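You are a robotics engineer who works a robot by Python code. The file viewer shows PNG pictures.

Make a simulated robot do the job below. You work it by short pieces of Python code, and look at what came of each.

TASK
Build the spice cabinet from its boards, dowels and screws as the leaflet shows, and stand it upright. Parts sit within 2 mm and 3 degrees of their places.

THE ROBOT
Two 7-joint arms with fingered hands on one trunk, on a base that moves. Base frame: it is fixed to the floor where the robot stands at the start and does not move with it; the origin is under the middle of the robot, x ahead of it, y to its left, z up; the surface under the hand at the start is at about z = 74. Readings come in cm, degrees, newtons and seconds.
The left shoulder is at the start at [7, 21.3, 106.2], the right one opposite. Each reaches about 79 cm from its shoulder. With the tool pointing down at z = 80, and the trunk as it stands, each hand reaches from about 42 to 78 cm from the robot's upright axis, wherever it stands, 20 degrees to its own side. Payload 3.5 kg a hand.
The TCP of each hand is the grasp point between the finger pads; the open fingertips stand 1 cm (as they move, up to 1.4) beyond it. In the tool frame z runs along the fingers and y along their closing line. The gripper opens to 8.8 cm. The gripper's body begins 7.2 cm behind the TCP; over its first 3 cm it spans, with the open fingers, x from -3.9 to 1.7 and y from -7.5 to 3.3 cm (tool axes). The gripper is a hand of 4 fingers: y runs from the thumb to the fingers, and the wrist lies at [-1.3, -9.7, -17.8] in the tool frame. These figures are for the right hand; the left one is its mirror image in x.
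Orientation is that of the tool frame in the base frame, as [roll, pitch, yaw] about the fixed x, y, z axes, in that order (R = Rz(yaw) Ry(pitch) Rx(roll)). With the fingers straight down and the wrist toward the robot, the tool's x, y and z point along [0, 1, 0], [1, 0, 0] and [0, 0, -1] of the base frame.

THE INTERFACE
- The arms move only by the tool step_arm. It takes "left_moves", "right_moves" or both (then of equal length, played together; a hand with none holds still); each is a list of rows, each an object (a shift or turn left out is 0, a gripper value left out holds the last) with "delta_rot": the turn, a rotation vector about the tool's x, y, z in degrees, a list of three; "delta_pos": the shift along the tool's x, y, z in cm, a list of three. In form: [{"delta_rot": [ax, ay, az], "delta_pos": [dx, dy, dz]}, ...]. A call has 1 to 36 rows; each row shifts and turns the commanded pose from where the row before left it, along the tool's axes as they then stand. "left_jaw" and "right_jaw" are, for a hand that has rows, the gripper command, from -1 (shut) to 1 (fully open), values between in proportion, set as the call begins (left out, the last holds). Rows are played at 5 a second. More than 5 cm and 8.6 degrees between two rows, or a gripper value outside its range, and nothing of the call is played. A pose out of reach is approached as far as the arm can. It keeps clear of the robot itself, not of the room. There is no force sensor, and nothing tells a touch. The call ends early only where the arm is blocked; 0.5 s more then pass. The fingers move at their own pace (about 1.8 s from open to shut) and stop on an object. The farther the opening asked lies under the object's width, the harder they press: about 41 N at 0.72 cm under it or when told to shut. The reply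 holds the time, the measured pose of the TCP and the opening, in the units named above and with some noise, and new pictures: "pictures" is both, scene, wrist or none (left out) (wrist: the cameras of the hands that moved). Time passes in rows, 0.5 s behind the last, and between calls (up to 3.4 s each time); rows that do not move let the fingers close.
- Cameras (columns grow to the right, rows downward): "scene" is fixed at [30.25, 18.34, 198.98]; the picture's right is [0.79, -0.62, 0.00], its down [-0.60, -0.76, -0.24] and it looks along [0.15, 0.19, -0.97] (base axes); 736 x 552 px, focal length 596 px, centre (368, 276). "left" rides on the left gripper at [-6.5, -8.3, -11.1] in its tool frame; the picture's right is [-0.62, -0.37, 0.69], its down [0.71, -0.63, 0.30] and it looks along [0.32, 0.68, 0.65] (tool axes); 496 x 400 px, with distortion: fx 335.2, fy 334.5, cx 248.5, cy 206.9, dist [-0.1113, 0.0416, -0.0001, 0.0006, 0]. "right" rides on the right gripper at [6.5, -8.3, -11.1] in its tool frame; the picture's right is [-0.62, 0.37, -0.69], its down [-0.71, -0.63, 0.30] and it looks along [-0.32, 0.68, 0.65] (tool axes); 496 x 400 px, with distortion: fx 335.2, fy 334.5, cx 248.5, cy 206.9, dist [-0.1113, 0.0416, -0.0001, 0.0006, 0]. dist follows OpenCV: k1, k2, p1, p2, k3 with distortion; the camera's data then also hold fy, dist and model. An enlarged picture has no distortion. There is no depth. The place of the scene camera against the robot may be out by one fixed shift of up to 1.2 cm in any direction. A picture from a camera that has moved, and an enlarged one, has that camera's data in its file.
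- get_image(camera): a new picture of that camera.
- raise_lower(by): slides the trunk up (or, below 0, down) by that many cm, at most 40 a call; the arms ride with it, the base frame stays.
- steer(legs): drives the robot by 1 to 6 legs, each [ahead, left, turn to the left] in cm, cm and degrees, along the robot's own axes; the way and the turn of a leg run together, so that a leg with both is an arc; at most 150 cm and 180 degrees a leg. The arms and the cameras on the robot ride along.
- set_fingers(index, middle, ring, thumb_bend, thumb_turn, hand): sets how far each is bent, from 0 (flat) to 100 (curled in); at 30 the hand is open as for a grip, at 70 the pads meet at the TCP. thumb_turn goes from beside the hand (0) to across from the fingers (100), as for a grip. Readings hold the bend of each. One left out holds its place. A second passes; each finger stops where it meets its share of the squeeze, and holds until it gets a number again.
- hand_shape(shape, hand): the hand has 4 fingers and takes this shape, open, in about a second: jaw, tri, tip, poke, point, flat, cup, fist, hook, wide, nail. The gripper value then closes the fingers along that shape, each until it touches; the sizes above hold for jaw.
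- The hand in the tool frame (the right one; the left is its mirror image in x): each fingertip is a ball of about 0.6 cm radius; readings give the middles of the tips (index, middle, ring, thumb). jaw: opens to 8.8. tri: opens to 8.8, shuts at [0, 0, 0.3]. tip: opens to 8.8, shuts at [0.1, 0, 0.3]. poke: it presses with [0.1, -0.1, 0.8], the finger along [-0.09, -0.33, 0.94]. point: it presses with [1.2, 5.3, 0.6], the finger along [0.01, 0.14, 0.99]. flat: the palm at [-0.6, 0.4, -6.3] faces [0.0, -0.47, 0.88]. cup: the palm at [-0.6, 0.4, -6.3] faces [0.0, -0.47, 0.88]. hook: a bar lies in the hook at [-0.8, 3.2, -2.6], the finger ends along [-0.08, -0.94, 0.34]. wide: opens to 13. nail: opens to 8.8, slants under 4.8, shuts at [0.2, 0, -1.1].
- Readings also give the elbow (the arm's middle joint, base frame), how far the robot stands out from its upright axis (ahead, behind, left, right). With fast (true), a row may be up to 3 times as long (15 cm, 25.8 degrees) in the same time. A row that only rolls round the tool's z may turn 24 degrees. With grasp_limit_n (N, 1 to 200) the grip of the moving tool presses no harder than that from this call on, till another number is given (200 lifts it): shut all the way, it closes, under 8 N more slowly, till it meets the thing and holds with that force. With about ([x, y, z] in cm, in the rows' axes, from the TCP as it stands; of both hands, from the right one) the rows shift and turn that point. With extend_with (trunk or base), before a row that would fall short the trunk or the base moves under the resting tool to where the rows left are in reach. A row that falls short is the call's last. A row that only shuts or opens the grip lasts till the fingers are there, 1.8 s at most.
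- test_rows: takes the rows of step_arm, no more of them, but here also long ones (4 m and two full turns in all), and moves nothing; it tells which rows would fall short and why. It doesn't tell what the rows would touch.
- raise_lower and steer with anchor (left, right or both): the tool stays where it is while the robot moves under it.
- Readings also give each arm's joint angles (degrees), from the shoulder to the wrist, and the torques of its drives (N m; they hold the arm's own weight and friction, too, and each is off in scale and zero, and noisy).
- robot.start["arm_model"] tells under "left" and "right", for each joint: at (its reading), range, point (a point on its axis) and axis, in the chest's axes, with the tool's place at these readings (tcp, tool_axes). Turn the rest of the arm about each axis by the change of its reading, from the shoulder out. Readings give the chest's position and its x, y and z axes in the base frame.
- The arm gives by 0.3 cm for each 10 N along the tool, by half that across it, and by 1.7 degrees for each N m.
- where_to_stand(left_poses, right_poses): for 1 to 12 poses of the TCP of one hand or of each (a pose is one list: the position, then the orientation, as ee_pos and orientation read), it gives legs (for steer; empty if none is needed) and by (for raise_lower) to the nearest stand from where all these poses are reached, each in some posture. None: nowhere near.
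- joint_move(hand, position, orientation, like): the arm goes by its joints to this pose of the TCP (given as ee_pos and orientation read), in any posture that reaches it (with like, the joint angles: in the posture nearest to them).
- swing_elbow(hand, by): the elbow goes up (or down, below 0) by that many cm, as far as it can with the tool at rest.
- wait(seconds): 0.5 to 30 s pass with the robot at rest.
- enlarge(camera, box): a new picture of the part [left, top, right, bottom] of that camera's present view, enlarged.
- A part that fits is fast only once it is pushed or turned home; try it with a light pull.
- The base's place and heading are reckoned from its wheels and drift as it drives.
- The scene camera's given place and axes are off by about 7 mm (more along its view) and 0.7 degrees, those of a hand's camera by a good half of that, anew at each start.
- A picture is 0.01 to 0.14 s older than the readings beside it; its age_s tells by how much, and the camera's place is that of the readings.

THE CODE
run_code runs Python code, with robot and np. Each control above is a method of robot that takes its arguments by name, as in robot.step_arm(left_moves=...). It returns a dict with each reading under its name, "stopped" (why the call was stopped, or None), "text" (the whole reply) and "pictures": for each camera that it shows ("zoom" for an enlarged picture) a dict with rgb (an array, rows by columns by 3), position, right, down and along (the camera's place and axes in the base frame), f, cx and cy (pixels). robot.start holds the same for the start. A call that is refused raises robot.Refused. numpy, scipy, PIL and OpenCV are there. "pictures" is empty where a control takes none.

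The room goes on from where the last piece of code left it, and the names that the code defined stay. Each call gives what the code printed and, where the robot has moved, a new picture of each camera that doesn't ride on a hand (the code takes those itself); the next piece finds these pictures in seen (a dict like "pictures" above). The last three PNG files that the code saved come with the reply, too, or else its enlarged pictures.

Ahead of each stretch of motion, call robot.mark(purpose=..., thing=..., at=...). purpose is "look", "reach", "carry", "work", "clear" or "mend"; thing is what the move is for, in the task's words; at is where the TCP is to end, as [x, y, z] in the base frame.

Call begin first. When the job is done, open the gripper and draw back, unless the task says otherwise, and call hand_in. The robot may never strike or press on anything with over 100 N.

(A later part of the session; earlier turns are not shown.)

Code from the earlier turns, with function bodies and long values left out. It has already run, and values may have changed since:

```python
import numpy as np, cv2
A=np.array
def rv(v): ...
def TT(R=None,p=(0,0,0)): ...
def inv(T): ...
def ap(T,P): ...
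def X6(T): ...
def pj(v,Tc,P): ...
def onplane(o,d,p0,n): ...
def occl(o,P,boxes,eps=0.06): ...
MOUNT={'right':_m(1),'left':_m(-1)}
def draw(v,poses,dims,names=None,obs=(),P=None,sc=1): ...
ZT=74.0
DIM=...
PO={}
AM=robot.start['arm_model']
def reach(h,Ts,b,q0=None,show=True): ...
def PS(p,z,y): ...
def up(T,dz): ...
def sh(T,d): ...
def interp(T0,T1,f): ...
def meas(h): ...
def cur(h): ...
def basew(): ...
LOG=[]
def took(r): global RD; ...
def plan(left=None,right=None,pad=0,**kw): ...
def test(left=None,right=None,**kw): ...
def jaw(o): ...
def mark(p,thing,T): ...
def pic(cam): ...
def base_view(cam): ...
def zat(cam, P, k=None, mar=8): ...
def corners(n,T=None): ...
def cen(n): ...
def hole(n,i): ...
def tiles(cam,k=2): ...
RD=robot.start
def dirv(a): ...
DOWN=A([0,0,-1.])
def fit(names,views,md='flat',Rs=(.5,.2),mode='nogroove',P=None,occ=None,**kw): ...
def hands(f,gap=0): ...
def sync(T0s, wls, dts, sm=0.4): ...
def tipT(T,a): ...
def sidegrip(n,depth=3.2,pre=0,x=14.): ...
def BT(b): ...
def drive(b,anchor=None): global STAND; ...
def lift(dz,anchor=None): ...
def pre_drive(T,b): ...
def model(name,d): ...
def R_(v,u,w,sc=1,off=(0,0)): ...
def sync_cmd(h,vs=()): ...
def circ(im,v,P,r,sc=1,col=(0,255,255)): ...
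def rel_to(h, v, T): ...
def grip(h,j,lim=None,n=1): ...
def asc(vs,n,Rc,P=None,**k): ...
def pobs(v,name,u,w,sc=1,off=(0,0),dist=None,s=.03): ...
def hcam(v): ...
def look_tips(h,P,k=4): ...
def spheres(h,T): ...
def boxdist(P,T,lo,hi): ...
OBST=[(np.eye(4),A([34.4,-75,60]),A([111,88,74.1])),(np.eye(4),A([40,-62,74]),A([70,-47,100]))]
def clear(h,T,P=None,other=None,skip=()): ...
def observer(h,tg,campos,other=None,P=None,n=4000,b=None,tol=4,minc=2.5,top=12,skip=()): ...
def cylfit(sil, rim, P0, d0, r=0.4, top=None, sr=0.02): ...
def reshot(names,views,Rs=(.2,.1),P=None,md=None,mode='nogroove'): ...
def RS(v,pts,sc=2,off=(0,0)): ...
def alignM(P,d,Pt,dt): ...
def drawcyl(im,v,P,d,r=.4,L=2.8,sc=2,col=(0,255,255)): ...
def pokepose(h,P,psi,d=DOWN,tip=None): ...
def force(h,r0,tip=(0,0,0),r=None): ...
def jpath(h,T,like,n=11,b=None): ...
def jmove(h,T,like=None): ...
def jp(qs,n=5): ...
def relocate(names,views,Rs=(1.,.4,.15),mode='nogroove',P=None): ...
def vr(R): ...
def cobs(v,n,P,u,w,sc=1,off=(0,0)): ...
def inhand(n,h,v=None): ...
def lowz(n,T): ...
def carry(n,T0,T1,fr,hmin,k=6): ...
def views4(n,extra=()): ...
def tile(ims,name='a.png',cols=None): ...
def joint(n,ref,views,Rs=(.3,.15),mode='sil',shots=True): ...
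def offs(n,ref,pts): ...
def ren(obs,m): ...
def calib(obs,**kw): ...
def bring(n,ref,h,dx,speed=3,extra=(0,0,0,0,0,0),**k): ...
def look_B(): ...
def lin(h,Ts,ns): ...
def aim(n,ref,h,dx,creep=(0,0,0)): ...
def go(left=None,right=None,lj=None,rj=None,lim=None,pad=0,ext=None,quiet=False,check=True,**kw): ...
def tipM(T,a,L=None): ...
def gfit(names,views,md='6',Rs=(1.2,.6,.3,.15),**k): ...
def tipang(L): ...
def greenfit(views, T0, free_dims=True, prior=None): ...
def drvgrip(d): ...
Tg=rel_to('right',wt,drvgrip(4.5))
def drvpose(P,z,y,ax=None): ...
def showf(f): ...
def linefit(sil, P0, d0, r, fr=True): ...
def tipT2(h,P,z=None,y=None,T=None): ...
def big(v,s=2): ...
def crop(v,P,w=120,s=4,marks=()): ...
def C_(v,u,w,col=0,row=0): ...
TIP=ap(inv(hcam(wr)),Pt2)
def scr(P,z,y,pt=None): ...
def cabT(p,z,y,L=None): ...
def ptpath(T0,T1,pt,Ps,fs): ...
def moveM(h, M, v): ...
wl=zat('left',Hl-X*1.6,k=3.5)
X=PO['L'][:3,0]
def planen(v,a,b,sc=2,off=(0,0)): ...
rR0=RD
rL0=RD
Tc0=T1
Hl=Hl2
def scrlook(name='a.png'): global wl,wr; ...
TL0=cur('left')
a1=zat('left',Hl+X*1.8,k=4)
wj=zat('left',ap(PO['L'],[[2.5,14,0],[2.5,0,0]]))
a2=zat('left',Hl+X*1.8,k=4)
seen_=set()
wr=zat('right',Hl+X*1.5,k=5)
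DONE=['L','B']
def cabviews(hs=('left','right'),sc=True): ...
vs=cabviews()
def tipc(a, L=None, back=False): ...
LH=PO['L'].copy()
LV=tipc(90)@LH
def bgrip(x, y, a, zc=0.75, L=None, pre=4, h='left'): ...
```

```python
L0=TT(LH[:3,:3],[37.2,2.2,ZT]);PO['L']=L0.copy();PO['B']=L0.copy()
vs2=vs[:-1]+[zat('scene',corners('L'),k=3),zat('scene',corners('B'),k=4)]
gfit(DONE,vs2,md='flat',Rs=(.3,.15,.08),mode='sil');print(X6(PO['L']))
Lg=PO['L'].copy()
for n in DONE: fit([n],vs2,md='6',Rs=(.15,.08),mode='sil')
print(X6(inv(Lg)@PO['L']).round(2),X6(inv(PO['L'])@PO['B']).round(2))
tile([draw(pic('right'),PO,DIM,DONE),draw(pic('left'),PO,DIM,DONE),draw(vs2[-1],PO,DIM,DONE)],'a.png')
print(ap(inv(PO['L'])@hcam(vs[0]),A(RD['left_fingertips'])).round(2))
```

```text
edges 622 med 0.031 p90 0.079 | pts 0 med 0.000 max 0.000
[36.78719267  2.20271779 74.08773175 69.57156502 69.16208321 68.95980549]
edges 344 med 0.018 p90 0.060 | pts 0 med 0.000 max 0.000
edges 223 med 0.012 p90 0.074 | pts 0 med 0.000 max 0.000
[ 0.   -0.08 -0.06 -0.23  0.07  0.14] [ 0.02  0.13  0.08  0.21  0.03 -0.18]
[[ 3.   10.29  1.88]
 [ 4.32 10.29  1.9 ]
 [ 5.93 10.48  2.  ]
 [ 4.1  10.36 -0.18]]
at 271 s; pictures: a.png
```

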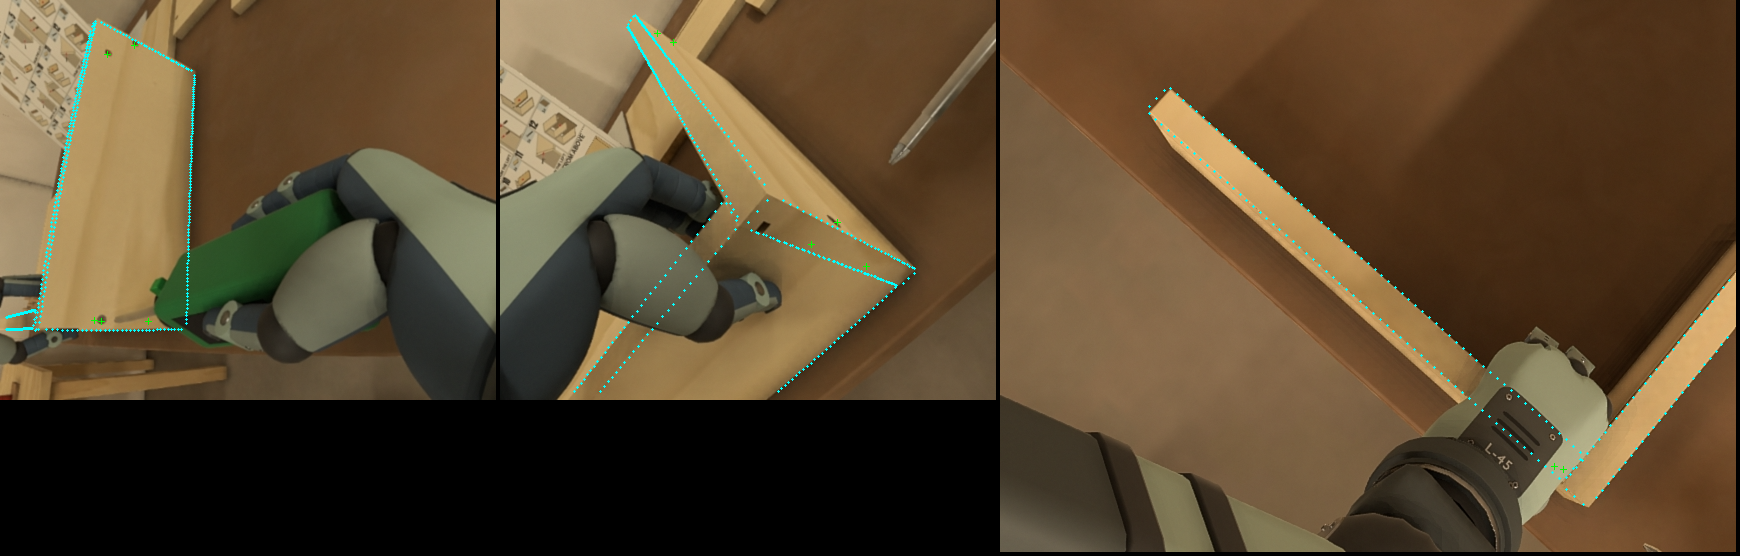

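```python
def flatten(T,n='L'):
    R=T[:3,:3];i=np.argmax(abs(R[2]));s=np.sign(R[2,i]);c=ap(T,[3,7,10])
    M=alignM(c,R[:,i]*s,c,A([0,0,1.]));T=M@T;return up(T,ZT-corners(n,T)[:,2].min())
def setcab(L):
    for n in DONE: PO[n]=L.copy()
setcab(flatten(Lg));LH=PO['L'].copy();LV=tipc(90)@LH
sync_cmd('right',vs[4:8]);sync_cmd('left',vs[:4])
_sph0=spheres
HOLD={'right':'driver'}
def spheres(h,T):
    S=_sph0(h,T)
    return S
print(type(_sph0('right',np.eye(4))),_sph0('right',np.eye(4)))
Wl=[bgrip(*k,pre=p) for k,p in(((4,11.2,0),0),((18,11.6,25),1),((23.3,11.3,55),3),((23.3,10,80),4),((22.9,9,90),4))]
Gt=[tipc(a)@Wl[-1] for a in np.arange(0,91,15)]
reach('left',Wl+Gt[1:],basew(),RD['left_joint angles'])
hs=ap(LV,[[1.5,3,15.75],[1.5,10.1,15.75]]);print(hs)
```

```text
<class 'tuple'> (array([[ -1.3,  -9.7, -17.8],
       [  6.5,  -8.3, -11.6],
       [ -1. ,  -2.5,  -9.5],
       [ -1.2,  -6. , -13. ],
       [ -1. ,   1.5,  -6. ],
       [ -0.9,   4.8,  -1.2],
       [  0. ,  -4.8,  -0.8],
       [  0. ,  -3.5,  -5. ]]), array([5.5, 2.8, 3.6, 4.2, 2.8, 2.2, 1.5, 2.2]))
 q [122.  10.  49. 114.  52.  21.   9.] err 0.0 mar 30 elb [ 21.  24. 124.] wr [ 28.   8. 103.]
 q [115.  64.  49. 119.  27.  13. -37.] err 0.0 mar 25 elb [  9.  47. 114.] wr [ 28.  29. 101.]
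 q [101.  77.  47. 102.  -3. -21. -40.] err 0.0 mar 42 elb [  4.  49. 110.] wr [28. 41. 94.]
 q [ 69.  68.  59.  84. -42. -36. -17.] err 0.0 mar 42 elb [  7.  48. 104.] wr [28. 43. 85.]
 q [ 49.  62.  79.  75. -49. -42.  -9.] err 0.0 mar 35 elb [ 7. 46. 99.] wr [28. 43. 81.]
 q [ 80.  75.  62. 100. -21. -27. -27.] err 0.0 mar 44 elb [  5.  49. 107.] wr [28. 40. 91.]
 q [ 99.  77.  63. 115.   6. -10. -32.] err 0.0 mar 29 elb [  5.  49. 110.] wr [ 28.  34. 100.]
 q [110.  66.  70. 123.  27.   6. -23.] err 0.0 mar 21 elb [  9.  47. 114.] wr [ 28.  26. 108.]
 q [119.  46.  73. 122.  46.  12.  -7.] err 0.0 mar 22 elb [ 16.  40. 120.] wr [ 28.  16. 113.]
 q [129.  19.  67. 113.  53.   8.   6.] err 0.0 mar 31 elb [ 18.  28. 127.] wr [ 28.   6. 115.]
 q [131.  -5.  65.  95.  62.  -2.   7.] err 0.0 mar 18 elb [ 18.  16. 128.] wr [ 28.  -5. 115.]
[[52.54072651 -0.88940919 75.48455114]
 [52.49955999 -7.98928985 75.48455114]]
at 271 s; pictures: none, as the robot has not moved
```

```python
from matplotlib.path import Path as MPath
def spheres(h,T):
    P,r=_sph0(h,T)
    if HOLD.get(h)=='driver':
        P=np.vstack([P,ap(T,[[-1.3,.2,z] for z in(-3,0,3,6.5,10,13,16)])]);r=np.r_[r,2.9,2.9,2.9,2.3,.5,.5,.5]
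    return P,r
print(OBST)
```

```text
Traceback (most recent call last):
  File "code154", line 1, in <module>
    from matplotlib.path import Path as MPath
ModuleNotFoundError: No module named 'matplotlib'
at 271 s; pictures: none, as the robot has not moved
```

```python
def spheres(h,T):
    P,r=_sph0(h,T)
    if HOLD.get(h)=='driver':
        P=np.vstack([P,ap(T,[[-1.3,.2,z] for z in(-3,0,3,6.5,10,13,16)])]);r=np.r_[r,2.9,2.9,2.9,2.3,.5,.5,.5]
    return P,r
print(OBST)
def mkmask(polys):
    m=np.zeros((400,496),np.uint8)
    for p in polys: cv2.fillPoly(m,[A(p,np.int32)],1)
    m=cv2.dilate(m,np.ones((21,21),np.uint8));m[:14]=1;m[-14:]=1;m[:,:14]=1;m[:,-14:]=1;return m>0
MASK={'driver':mkmask([[(495,200),(425,150),(380,148),(290,170),(235,212),(150,268),(145,300),(105,305),(105,322),(160,345),(260,362),(330,340),(400,345),(440,400),(495,400)]]),
 'open':mkmask([[(495,200),(425,150),(380,148),(290,160),(245,195),(250,240),(255,300),(160,370),(170,400),(495,400)]])}
def visible(h,T,tg,P=None,skip=()):
    bv=base_view(h);C=T@MOUNT[h];Q=ap(inv(C),tg)
    if (Q[:,2]<5).any() or (np.hypot(Q[:,0],Q[:,1])>1.1*Q[:,2]).any(): return False
    q=pj(bv,C,tg).round().astype(int)
    if h=='left': q[:,0]=495-q[:,0]
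    if (q<0).any() or (q[:,0]>495).any() or (q[:,1]>399).any(): return False
    if MASK[HOLD.get(h) or 'open'][q[:,1],q[:,0]].any(): return False
    P=PO if P is None else P
    return not occl(C[:3,3],A(tg),[(P[k],model(k,DIM)['lo'],model(k,DIM)['hi']) for k in P if k not in skip]).any()
def obs2(h,tg,cam,sig,b=None,others=(),Ps=None,n=6000,minc=3,top=10,T0=None,wrot=.12,skip=(),show=1):
    rng=np.random.default_rng(1);T0=cur(h) if T0 is None else T0;b=basew() if b is None else b;tg=np.atleast_2d(tg);C=[];Ps=Ps or [PO]
    for i in range(n):
        R=rv(rng.normal(size=3)*rng.choice([12,25,45]))@T0[:3,:3];c=A(cam)+rng.normal(size=3)*sig;T=TT(R,c-R@MOUNT[h][:3,3])
        if not visible(h,T,tg,Ps[0],skip): continue
        if min(clear(h,T,P=P) for P in Ps)<minc or any(clear(h,T,P=Ps[0],other=o)<minc for o in others): continue
        C.append((np.linalg.norm((c-cam)/sig)*2+wrot*np.linalg.norm(vr(R@T0[:3,:3].T)),i,T))
    C.sort(key=lambda x:x[0]);best=None
    for s,i,T in C[:top]:
        m=reach(h,[T],b,RD[h+'_joint angles'],show=False);sc=s-.25*min(m,25)
        if m>8 and(best is None or sc<best[0]): best=(sc,T,m)
    if best is None: print('no pose',len(C));return None
    T=best[1]
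    if show: print(len(C),'TCP',T[:3,3].round(1),'z',T[:3,2].round(2),'y',T[:3,1].round(2),'cam',(T@MOUNT[h])[:3,3].round(1),'rot %.0f'%np.linalg.norm(vr(T[:3,:3]@T0[:3,:3].T)));reach(h,[T],b,RD[h+'_joint angles'])
    return T
def withcab(L,**k):
    P=dict(PO)
    for n in DONE: P[n]=L
    P.update(k);return P
bD=[0,5,0,110]
TD=[PS(h+[0,0,4],DOWN,dirv(-80)) for h in hs]
Tob=obs2('right',np.vstack([hs+[0,0,.1],hs+[0,0,4]]),[48,-34,97],A([5,4,4]),b=bD,others=TD,Ps=[withcab(LV)]+[withcab(tipc(a)@LH) for a in(30,60)])
print(pre_drive(Tob,bD)[:3,3]);reach('left',TD,bD,RD['left_joint angles']);print([clear('left',T,P=withcab(LV),skip=('L',)) for T in TD])
```

```text
[(array([[1., 0., 0., 0.],
       [0., 1., 0., 0.],
       [0., 0., 1., 0.],
       [0., 0., 0., 1.]]), array([ 34.4, -75. ,  60. ]), array([111. ,  88. ,  74.1])), (array([[1., 0., 0., 0.],
       [0., 1., 0., 0.],
       [0., 0., 1., 0.],
       [0., 0., 0., 1.]]), array([ 40, -62,  74]), array([ 70, -47, 100]))]
16 TCP [ 41.  -28.2  85.4] z [0.12 0.99 0.  ] y [ 0.81 -0.1  -0.58] cam [ 36.7 -38.9  95.5] rot 9
 q [106.  96.  37. 101.  -0. -40.  -1.] err 0.0 mar 43 elb [  6. -46. 107.] wr [ 30. -45.  90.]
[ 29.17397944 -33.30908617  85.39151606]
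 q [100.   7.  52.  76.  17. -20. -86.] err 0.0 mar 30 elb [ 37.  28. 113.] wr [52.  9. 97.]
 q [ 90.  -2.  70.  61.  35. -17. -97.] err 0.0 mar 21 elb [ 37.  23. 109.] wr [52.  2. 97.]
[np.float64(4.3845511436146465), np.float64(3.5667528298687587)]
at 271 s; pictures: none, as the robot has not moved
```

```python
Tob=obs2('right',np.vstack([hs+[0,0,.1],hs+[0,0,4]]),[40,-46,99],A([4,2,4]),b=bD,others=TD,Ps=[withcab(LV)]+[withcab(tipc(a)@LH) for a in(30,60)],minc=7,n=12000)
Tpk=pre_drive(Tob,bD);print(Tpk[:3,3],ap(Tpk,TIP));reach('right',[Tpk],basew(),RD['right_joint angles'])
mark('reach','bottom board (to tip the cabinet onto its side)',Wl[-1])
T0l=cur('left');T0r=cur('right')
PL,PR=sync([T0l,T0r],[[T0l]+Wl,[interp(T0r,Tpk,f) for f in(.2,.4,.7,.9,1,1)]],[.8,.3,1.0,.9,.8,.4])
print(len(PL),min(clear('left',T,skip=('B',)) for T in PL),min(clear('right',T) for T in PR));test(left=PL,right=PR)
```

```text
21 TCP [ 31.4 -36.4  90.1] z [0.07 1.   0.02] y [ 0.71 -0.04 -0.7 ] cam [ 29.3 -47.6 100.3] rot 11
 q [ 91. 111.  71.  96.  42. -59. -17.] err 0.0 mar 36 elb [ -1. -45. 109.] wr [ 22. -54.  96.]
[ 19.59935629 -41.53026938  90.06111401] [ 20.33706452 -24.85352597  89.52597109]
 q [ 91. 111.  72.  96.  42. -59. -17.] err 0.0 mar 36 elb [-13. -50. 109.] wr [ 11. -59.  96.]
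23 0.6989589930013294 3.590912158714513
23 rows: every row is in reach
left fingertips at the last pose, as now bent (base frame): [[33.0, 31.4, 83.7], [33.1, 31.4, 82.3], [33.2, 31.6, 80.8], [31.0, 31.1, 82.4]]
right fingertips at the last pose, as now bent (base frame): [[28.4, -36.6, 88.7], [27.6, -36.7, 87.6], [26.8, -37.0, 86.5], [24.4, -37.3, 91.2]]
at 271 s; pictures: scene
```

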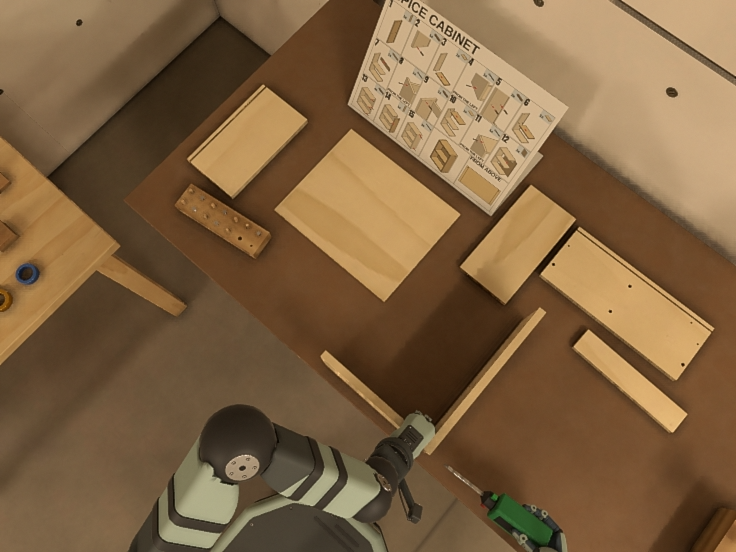

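```python
go(left=PL,right=PR,lj=jaw(5.2))
vs=cabviews();gfit(DONE,vs,md='flat',Rs=(.5,.25,.1),mode='sil');setcab(flatten(PO['L']));print(X6(inv(LH)@PO['L']).round(2))
print(ap(inv(PO['L'])@hcam(vs[0]),A(RD['left_fingertips'])).round(2))
tile([draw(pic('right'),PO,DIM,DONE),draw(pic('left'),PO,DIM,DONE)],'a.png')
```

```text
left t 276 p [37.75 25.24 82.96] dp [ 0.06  0.14 -0.02] dr [ 0.1  -0.1  -0.08] open 5.28 q [59, 58, 60, 70, -63, -36, 1] elb [  9.  45. 100.]
right t 276 p [ 19.62 -41.52  90.02] dp [ 0.02  0.01 -0.04] dr [-0.01 -0.04 -0.11] open 2.74 q [105, 112, 65, 94, 54, -56, -23] elb [-13. -49. 106.]
edges 571 med 0.043 p90 0.180 | pts 0 med 0.000 max 0.000
[-0.04  0.   -0.02  0.   -0.06  0.  ]
[[22.52  9.82  3.74]
 [22.49  8.39  3.78]
 [22.89  7.03  3.89]
 [22.54  8.81 -2.59]]
at 277 s; pictures: scene, a.png
```

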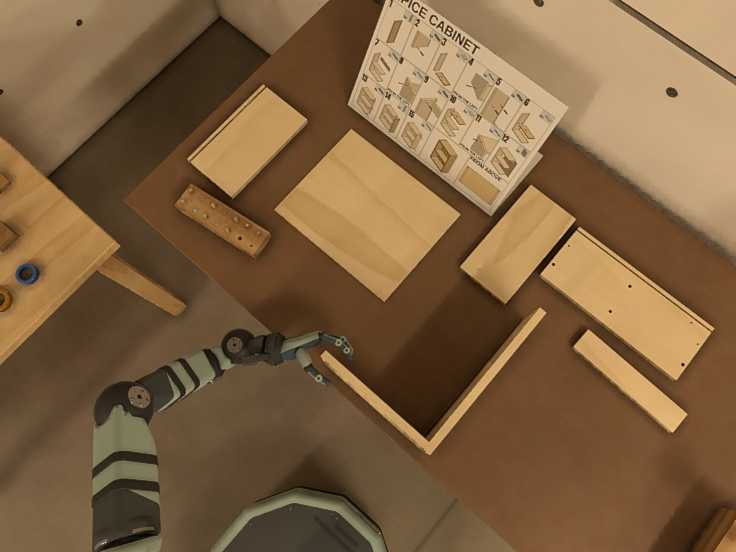

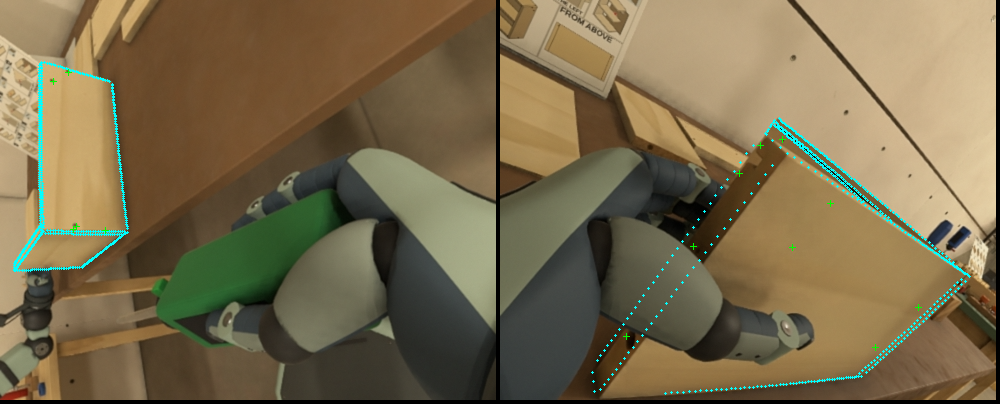

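```python
grip('left',-1,200,n=4)
G0=cur('left');LH=PO['L'].copy()
ease=lambda n:(1-np.cos(np.pi*np.arange(1,n+1)/n))/2
P=A([tipc(a)@G0 for a in 88.5*ease(24)])
mark('work','tip the cabinet onto its left side',P[-1])
go(left=P)
setcab(tipc(88.5)@LH);vs=cabviews();gfit(DONE,vs,md='6',Rs=(1.5,.7,.3,.12),mode='sil');print(X6(inv(tipc(90,LH)@LH)@PO['L']).round(2),corners('L').round(2))
tile([draw(pic('right'),PO,DIM,DONE),draw(pic('left'),PO,DIM,DONE),draw(vs[-1],PO,DIM,DONE)],'a.png')
```

```text
left open 0.35 [[-0.53, 0.86, 0.26], [0.89, 0.9, 0.45], [2.31, 0.83, 0.01], [-0.03, -1.26, 0.3]] [67.0, 67.0, 68.0, 66.0, 100.0]
left t 284 p [37.61 -6.4  97.11] dp [ 0.13 -0.16 -0.04] dr [-0.18  0.38 -0.33] open 0.28 q [136, -5, 59, 98, 53, -4, 10] elb [ 16.  16. 130.]
edges 776 med 0.022 p90 0.092 | pts 8 med 0.021 max 0.073
[ 0.17 -0.18 -0.25  0.71 -0.05 -0.51] [[ 36.53   2.35  74.15]
 [ 70.53   2.53  74.12]
 [ 36.61 -11.65  74.28]
 [ 70.61 -11.47  74.25]
 [ 36.54   2.36  75.65]
 [ 70.53   2.55  75.62]
 [ 36.61 -11.64  75.78]
 [ 70.61 -11.45  75.75]]
at 284 s; pictures: scene, a.png
```

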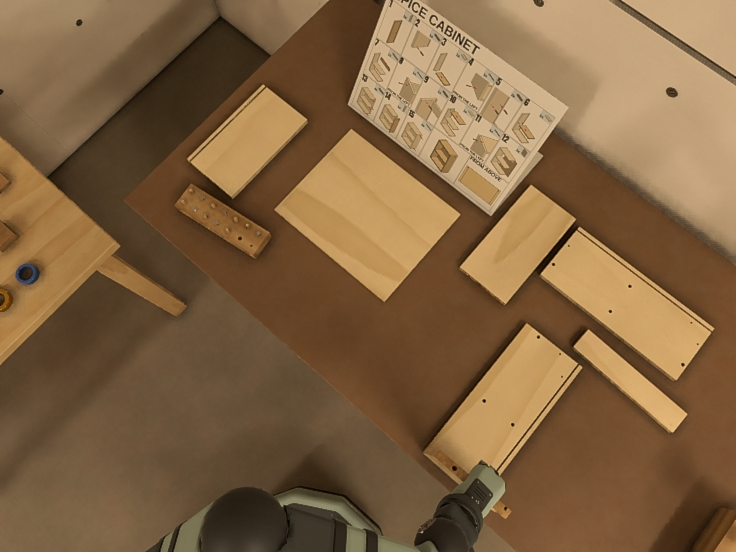

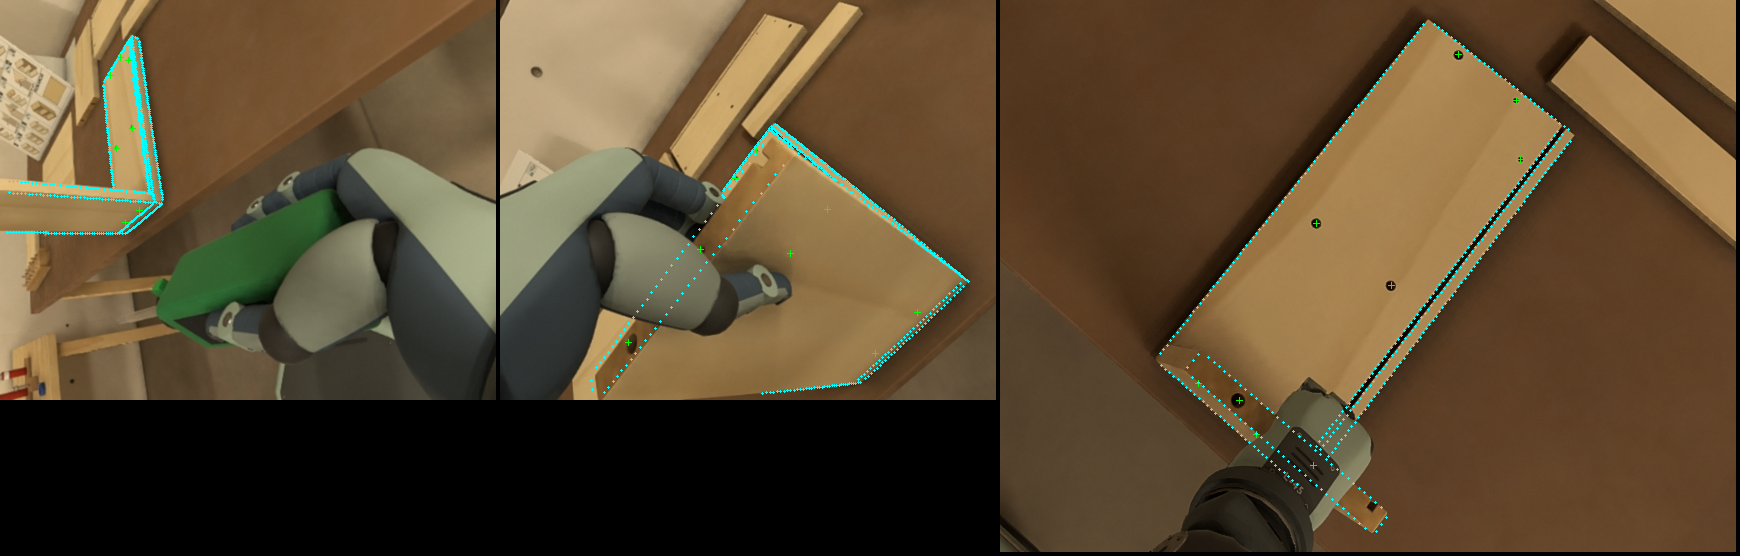

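```python
s_=set()
for r in LOG:
    if r.get('left_shape')=='tri':
        k=tuple(r['left_bend'])
        if k not in s_: s_.add(k);print(r['time_s'],k,r['left_fingertips'],r['left_opening'])
G1=up(tipc(89.3,LH)@G0,-.05)
mark('clear','bottom board',up(G1,8))
go(left=lin('left',[G1],[1]),quiet=True)
Tq=PS([36,18,106],DOWN,dirv(15))
go(left=[(G1,1),(up(G1,.01),.012),(up(G1,7),14),(sh(up(G1,9),[0,6,0]),20),Tq],lj=jaw(5))
took(robot.hand_shape(shape='tri',hand='left'))
drive(bD[:3])
vs=cabviews(sc=False);sc1=zat('scene',np.vstack([corners(n) for n in DONE]));setcab(flatten(PO['L']))
gfit(DONE,[sc1],md='flat',Rs=(.5,.25,.1),mode='sil');setcab(flatten(PO['L']));print(X6(PO['L']))
relocate(['K','T','S','L','B'],vs)
sb=zat('scene',cen('blk'),k=5);fit(['blk'],[sb]+vs[:4]);print(X6(PO['blk']))
tile([draw(pic('right'),PO,DIM),draw(pic('left'),PO,DIM),draw(sb,PO,DIM,['blk'],P=ap(PO['blk'],[[1.5,-6,4.47],[-1.5,-3,4.47]]))],'a.png')
```

```text
32.8 (31.0, 30.0, 93.0, 30.0, 97.0) [[-0.65, 4.91, 0.36], [0.7, 5.02, 0.36], [2.14, -0.64, -4.42], [-0.03, -4.99, 0.08]] 8.71
35.2 (62.0, 62.0, 95.0, 63.0, 100.0) [[-0.71, 1.37, 0.27], [0.74, 1.35, 0.31], [2.17, -0.53, -4.66], [0.0, -1.59, 0.31]] 1.56
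38.0 (68.0, 72.0, 96.0, 70.0, 100.0) [[-0.83, 0.6, 0.37], [0.71, 0.18, 0.07], [2.08, -0.53, -4.8], [0.25, -0.43, 0.2]] 0.0
46.9 (71.0, 75.0, 97.0, 71.0, 100.0) [[-0.67, 0.0, 0.26], [0.85, -0.57, -0.05], [2.1, -0.47, -4.89], [-0.1, 1.31, -0.38]] 0.0
48.8 (71.0, 75.0, 100.0, 73.0, 100.0) [[-0.84, -0.07, 0.21], [0.82, -0.67, -0.28], [2.18, -0.38, -5.31], [0.01, 1.47, -0.51]] 0.0
65.4 (32.0, 33.0, 96.0, 33.0, 98.0) [[-0.7, 4.7, 0.3], [0.73, 4.68, 0.37], [2.09, -0.57, -4.76], [-0.06, -4.69, 0.27]] 8.12
67.5 (63.0, 64.0, 95.0, 63.0, 100.0) [[-0.71, 1.27, 0.33], [0.75, 1.3, 0.28], [2.11, -0.6, -4.48], [-0.02, -1.31, 0.29]] 1.47
69.2 (63.0, 63.0, 95.0, 63.0, 100.0) [[-0.71, 1.27, 0.33], [0.75, 1.3, 0.28], [2.11, -0.6, -4.48], [-0.02, -1.31, 0.29]] 1.47
75.3 (70.0, 70.0, 98.0, 68.0, 100.0) [[-0.71, 0.61, 0.24], [0.64, 0.73, 0.29], [2.05, -0.57, -5.13], [0.0, -0.64, 0.16]] 0.41
76.6 (70.0, 70.0, 99.0, 68.0, 100.0) [[-0.71, 0.61, 0.24], [0.64, 0.73, 0.29], [2.11, -0.49, -5.13], [0.0, -0.64, 0.16]] 0.38
83.1 (70.0, 70.0, 100.0, 68.0, 100.0) [[-0.71, 0.61, 0.24], [0.72, 0.62, 0.33], [2.11, -0.38, -5.18], [0.08, -0.72, 0.2]] 0.38
87.9 (63.0, 63.0, 96.0, 62.0, 100.0) [[-0.62, 1.42, 0.32], [0.66, 1.32, 0.38], [2.12, -0.62, -4.69], [0.0, -1.36, 0.23]] 1.63
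89.6 (63.0, 63.0, 95.0, 62.0, 100.0) [[-0.62, 1.42, 0.32], [0.69, 1.43, 0.35], [2.12, -0.62, -4.69], [0.0, -1.36, 0.23]] 1.71
left t 290 p [ 36.1   18.11 106.07] dp [0.1  0.11 0.07] dr [ 0.   -0.    0.08] open 4.94 q [155, 28, 49, 117, 65, -10, 4] elb [  8.  33. 134.]
base [-3.000e-01  5.200e+00  1.000e-01  1.097e+02]
edges 308 med 0.034 p90 0.074 | pts 7 med 0.007 max 0.040
[  36.50351976    2.26042339   73.98455114 -126.97818623   -0.66522535
 -126.97818623]
edges 638 med 0.018 p90 0.085 | pts 5 med 0.007 max 0.027
stand 7 shift at work [-0.02  0.34 -0.  ] yaw -0.05 [0.05 0.05 0.05]
edges 119 med 0.011 p90 0.042 | pts 0 med 0.000 max 0.000
[45.30017434 66.26989071 73.98455114  0.          0.          8.09449319]
at 293 s; pictures: scene, a.png
```

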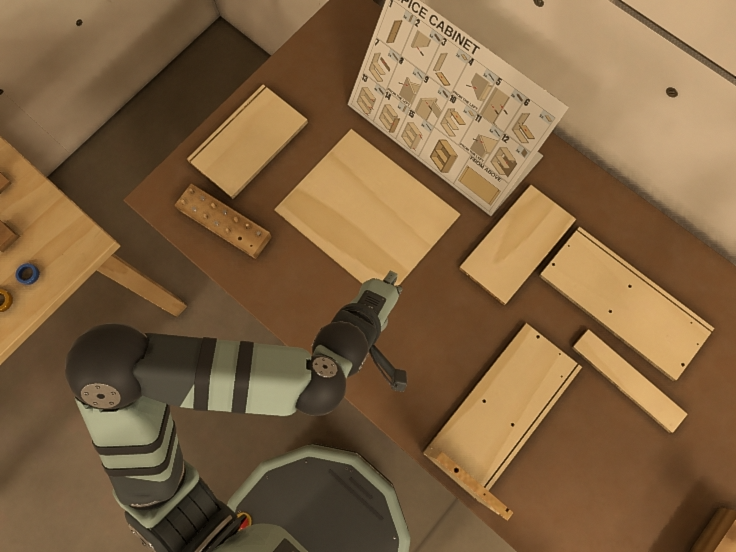

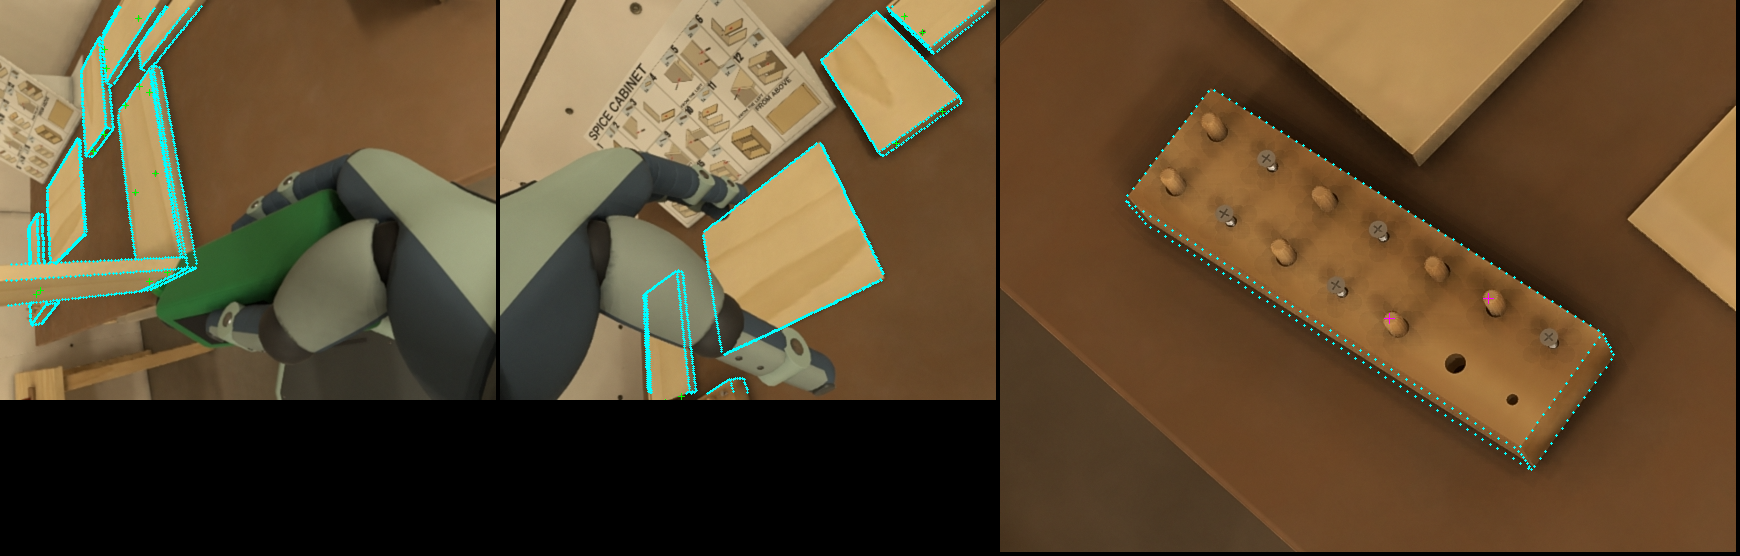

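```python
def dowel_top(i,j): return ap(PO['blk'],[i,j,4.47])
def to_dowel(P,psi=40,via=()):
    global wl,dP,Tg
    dP=P;Tg=PS(P+[0,0,-.2],DOWN,dirv(psi));mark('reach','dowel',Tg)
    go(left=list(via)+[up(Tg,7),(up(Tg,1.9),8)],lj=jaw(1.6))
    wl=zat('left',[P,P+[0,0,2]],k=5)
    im=big(wl).copy();H=hcam(wl)
    drawcyl(im,wl,P,A([0,0,-1.]),L=1.35);tile([im],'a.png')
sync_cmd('left',vs[:4])
to_dowel(dowel_top(1.5,-6));print(dP,hcam(wl)[:3,3])
```

```text
left t 297 p [47.76 60.67 80.02] dp [ 0.13  0.13 -0.13] dr [ 0.29  0.12 -0.16] open 1.45 q [133, 68, 15, 90, 36, 17, -35] elb [ 17.  54. 115.]
[47.6300666  60.54087665 78.45455114] [47.67354463 60.5679922  80.19943641]
at 297 s; pictures: scene, a.png
```

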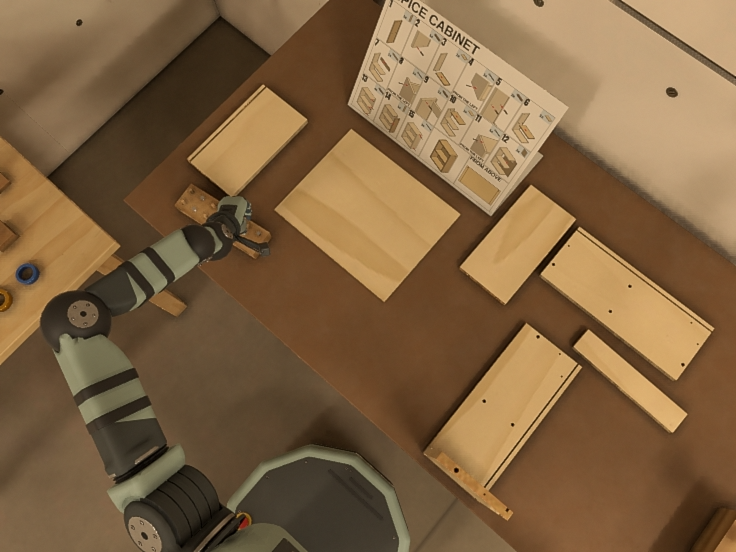

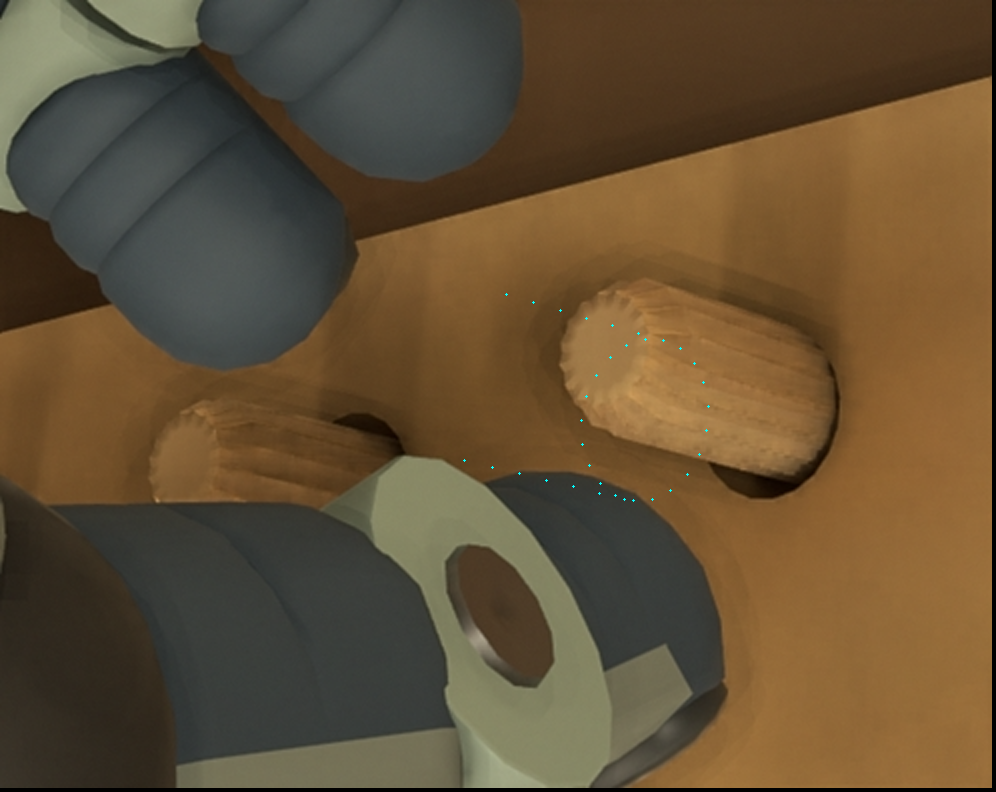

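```python
pts=ap(PO['blk'],[[-1.5,-6,3.12],[-1.5,-9,3.12],[1.5,-9,4.02],[1.5,-6,4.5],[1.5,-3,4.5]])
w2=zat('left',pts,mar=20);sb=zat('scene',pts,k=6)
tile([big(draw(w2,PO,DIM,['blk'],P=pts)),big(draw(sb,PO,DIM,[],P=pts)[150:450,200:600],2)],'a.png')
```

```text
at 297 s; pictures: a.png
```

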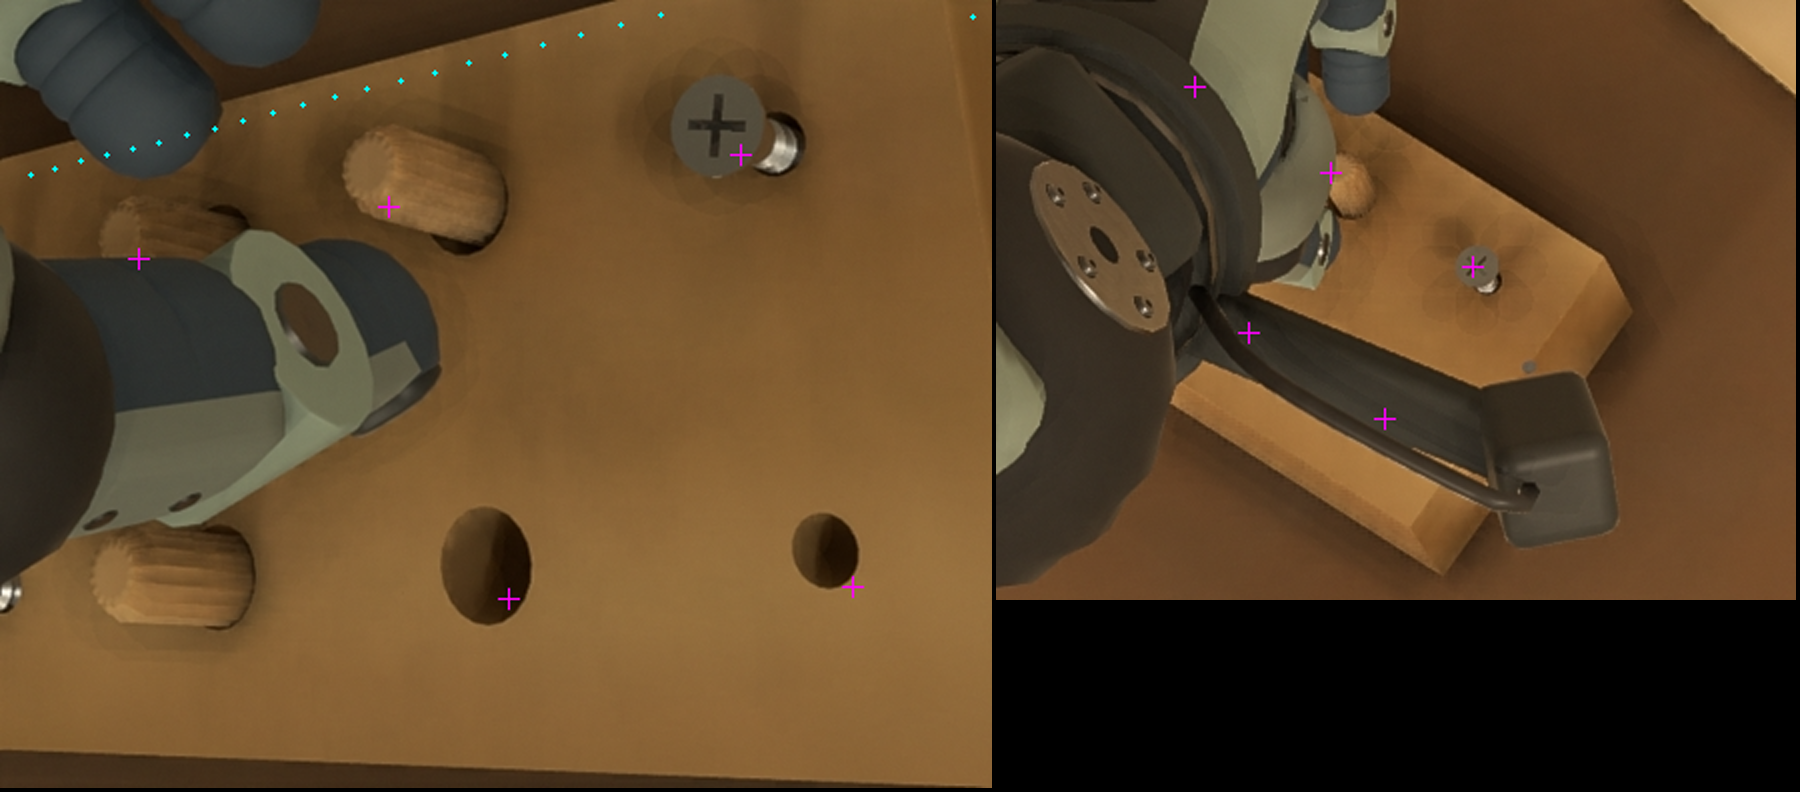

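```python
def shift_from(feats):
    # feats: (ray,(world point)); returns t so that point+t lies on the ray
    M=np.zeros((3,3));b=np.zeros(3)
    for (o,d),P in feats: K=np.eye(3)-np.outer(d,d);M+=K;b+=K@(o-P)
    t=np.linalg.solve(M,b);return t,[round(float(np.linalg.norm(np.cross(P+t-o,d))),3) for (o,d),P in feats]
t,e=shift_from([(R_(w2,486,566,2),pts[0]),(R_(w2,826,551,2),pts[1]),(R_(w2,717,126,2),pts[2]),(R_(wl,769,415,2),ap(PO['blk'],[1.5,-6,3.12]))]);print(t,e)
top=onplane(*R_(wl,603,352,2),[0,0,78.48+t[2]],[0,0,1]);print(top,top-t-dP, ap(inv(hcam(wl)),top))
```

```text
[0.22486628 0.15589633 0.11130083] [0.012, 0.005, 0.018, 0.009]
[47.94538325 60.71873689 78.59130083] [0.09045037 0.02196391 0.02544886] [-0.06459132  0.3015648   1.60860401]
at 297 s; pictures: none, as the robot has not moved
```

```python
def take_dowel(th,lift_to=6):
    T0=cur('left');T1=T0@TT(None,[th[0],th[1],.5]);T2=T0@TT(None,[th[0],th[1],th[2]+.2])
    go(left=lin('left',[T1,T2],[2,3]),quiet=True)
    grip('left',jaw(.2),4,n=4)
    return T2
T2=take_dowel(ap(inv(hcam(wl)),top))
mark('carry','dowel',up(T2,5))
go(left=[(up(T2,2.2),4),(up(T2,4),8)])
w1=zat('left',ap(meas('left'),[[0,0,0],[0,0,3]]),k=5);tile([big(w1)],'a.png');print(RD['left_fingertips'])
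```

```text
left open 0.61 [[-0.63, 0.74, 0.29], [0.69, 0.79, 0.17], [2.11, -0.51, -5.19], [-0.04, -0.7, 0.19]] [69.0, 70.0, 99.0, 68.0, 100.0]
left t 302 p [47.97 60.98 82.4 ] dp [0.07 0.29 0.05] dr [ 0.29  0.12 -0.16] open 0.58 q [137, 69, 16, 90, 40, 16, -36] elb [ 16.  54. 116.]
[[-0.73, 0.93, 0.31], [0.69, 0.79, 0.17], [2.11, -0.5, -5.08], [-0.02, -0.63, 0.21]]
at 302 s; pictures: scene, a.png
```

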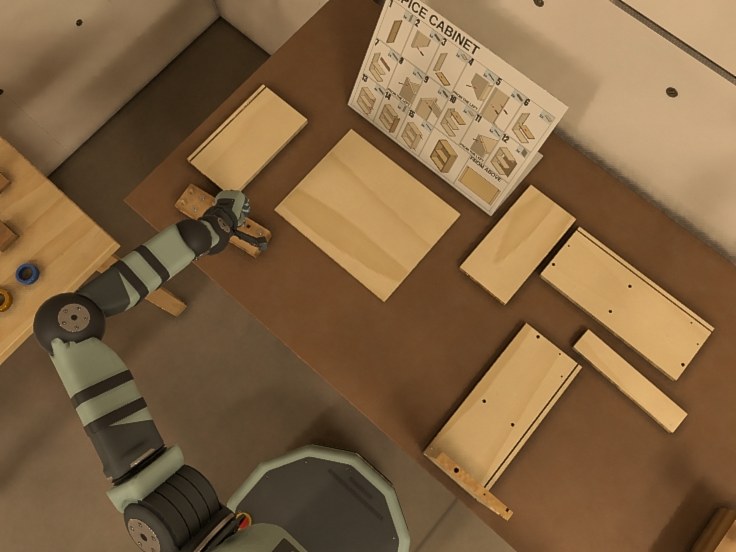

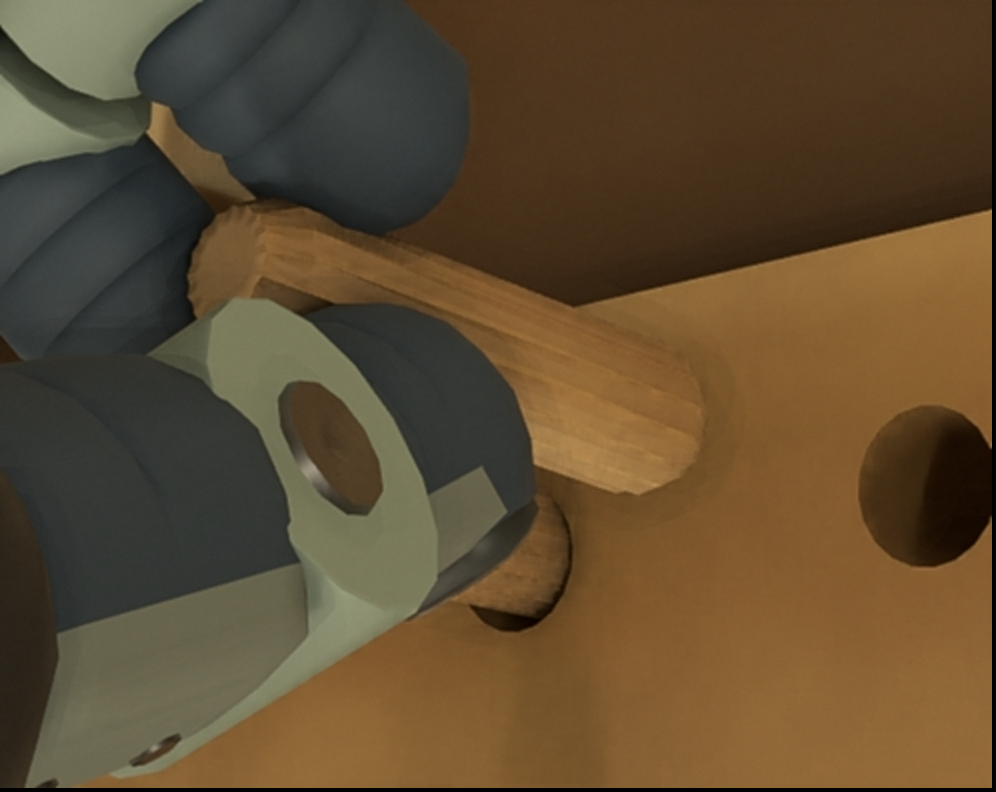

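```python
def dowel_look(Ph,k=5):
    global wl,wr
    tipw=ap(meas('left'),[0,.2,1.8]);wl=zat('left',[tipw,Ph],k=k);wr=zat('right',[tipw,Ph],k=6)
    tile([big(wl),crop(wr,(tipw+Ph)/2,w=120,s=4)],'a.png')
def to_hole(Ph,psi=-80,via=None):
    Th=PS(Ph+[0,0,2.8+1.0],DOWN,dirv(psi));Th=Th@TT(None,[0,-.2,0]);mark('carry','dowel',Th)
    T0=cur('left');W=via or [up(interp(T0,Th,.3),6),up(interp(T0,Th,.8),6),up(Th,3.5)]
    P=plan(left=W+[(Th,8)],v=24)['left'];print(min(clear('left',T,skip=('L',)) for T in P))
    go(left=A(P));dowel_look(Ph)
Ph=hole('L',3);to_hole(Ph)
```

```text
2.4330181791379832
left t 307 p [52.57 -7.4  79.18] dp [ 0.25  0.07 -0.1 ] dr [-0.1  -0.02  0.14] open 0.48 q [101, -7, 44, 65, 8, -23, -73] elb [ 36.  21. 113.]
at 307 s; pictures: scene, a.png
```

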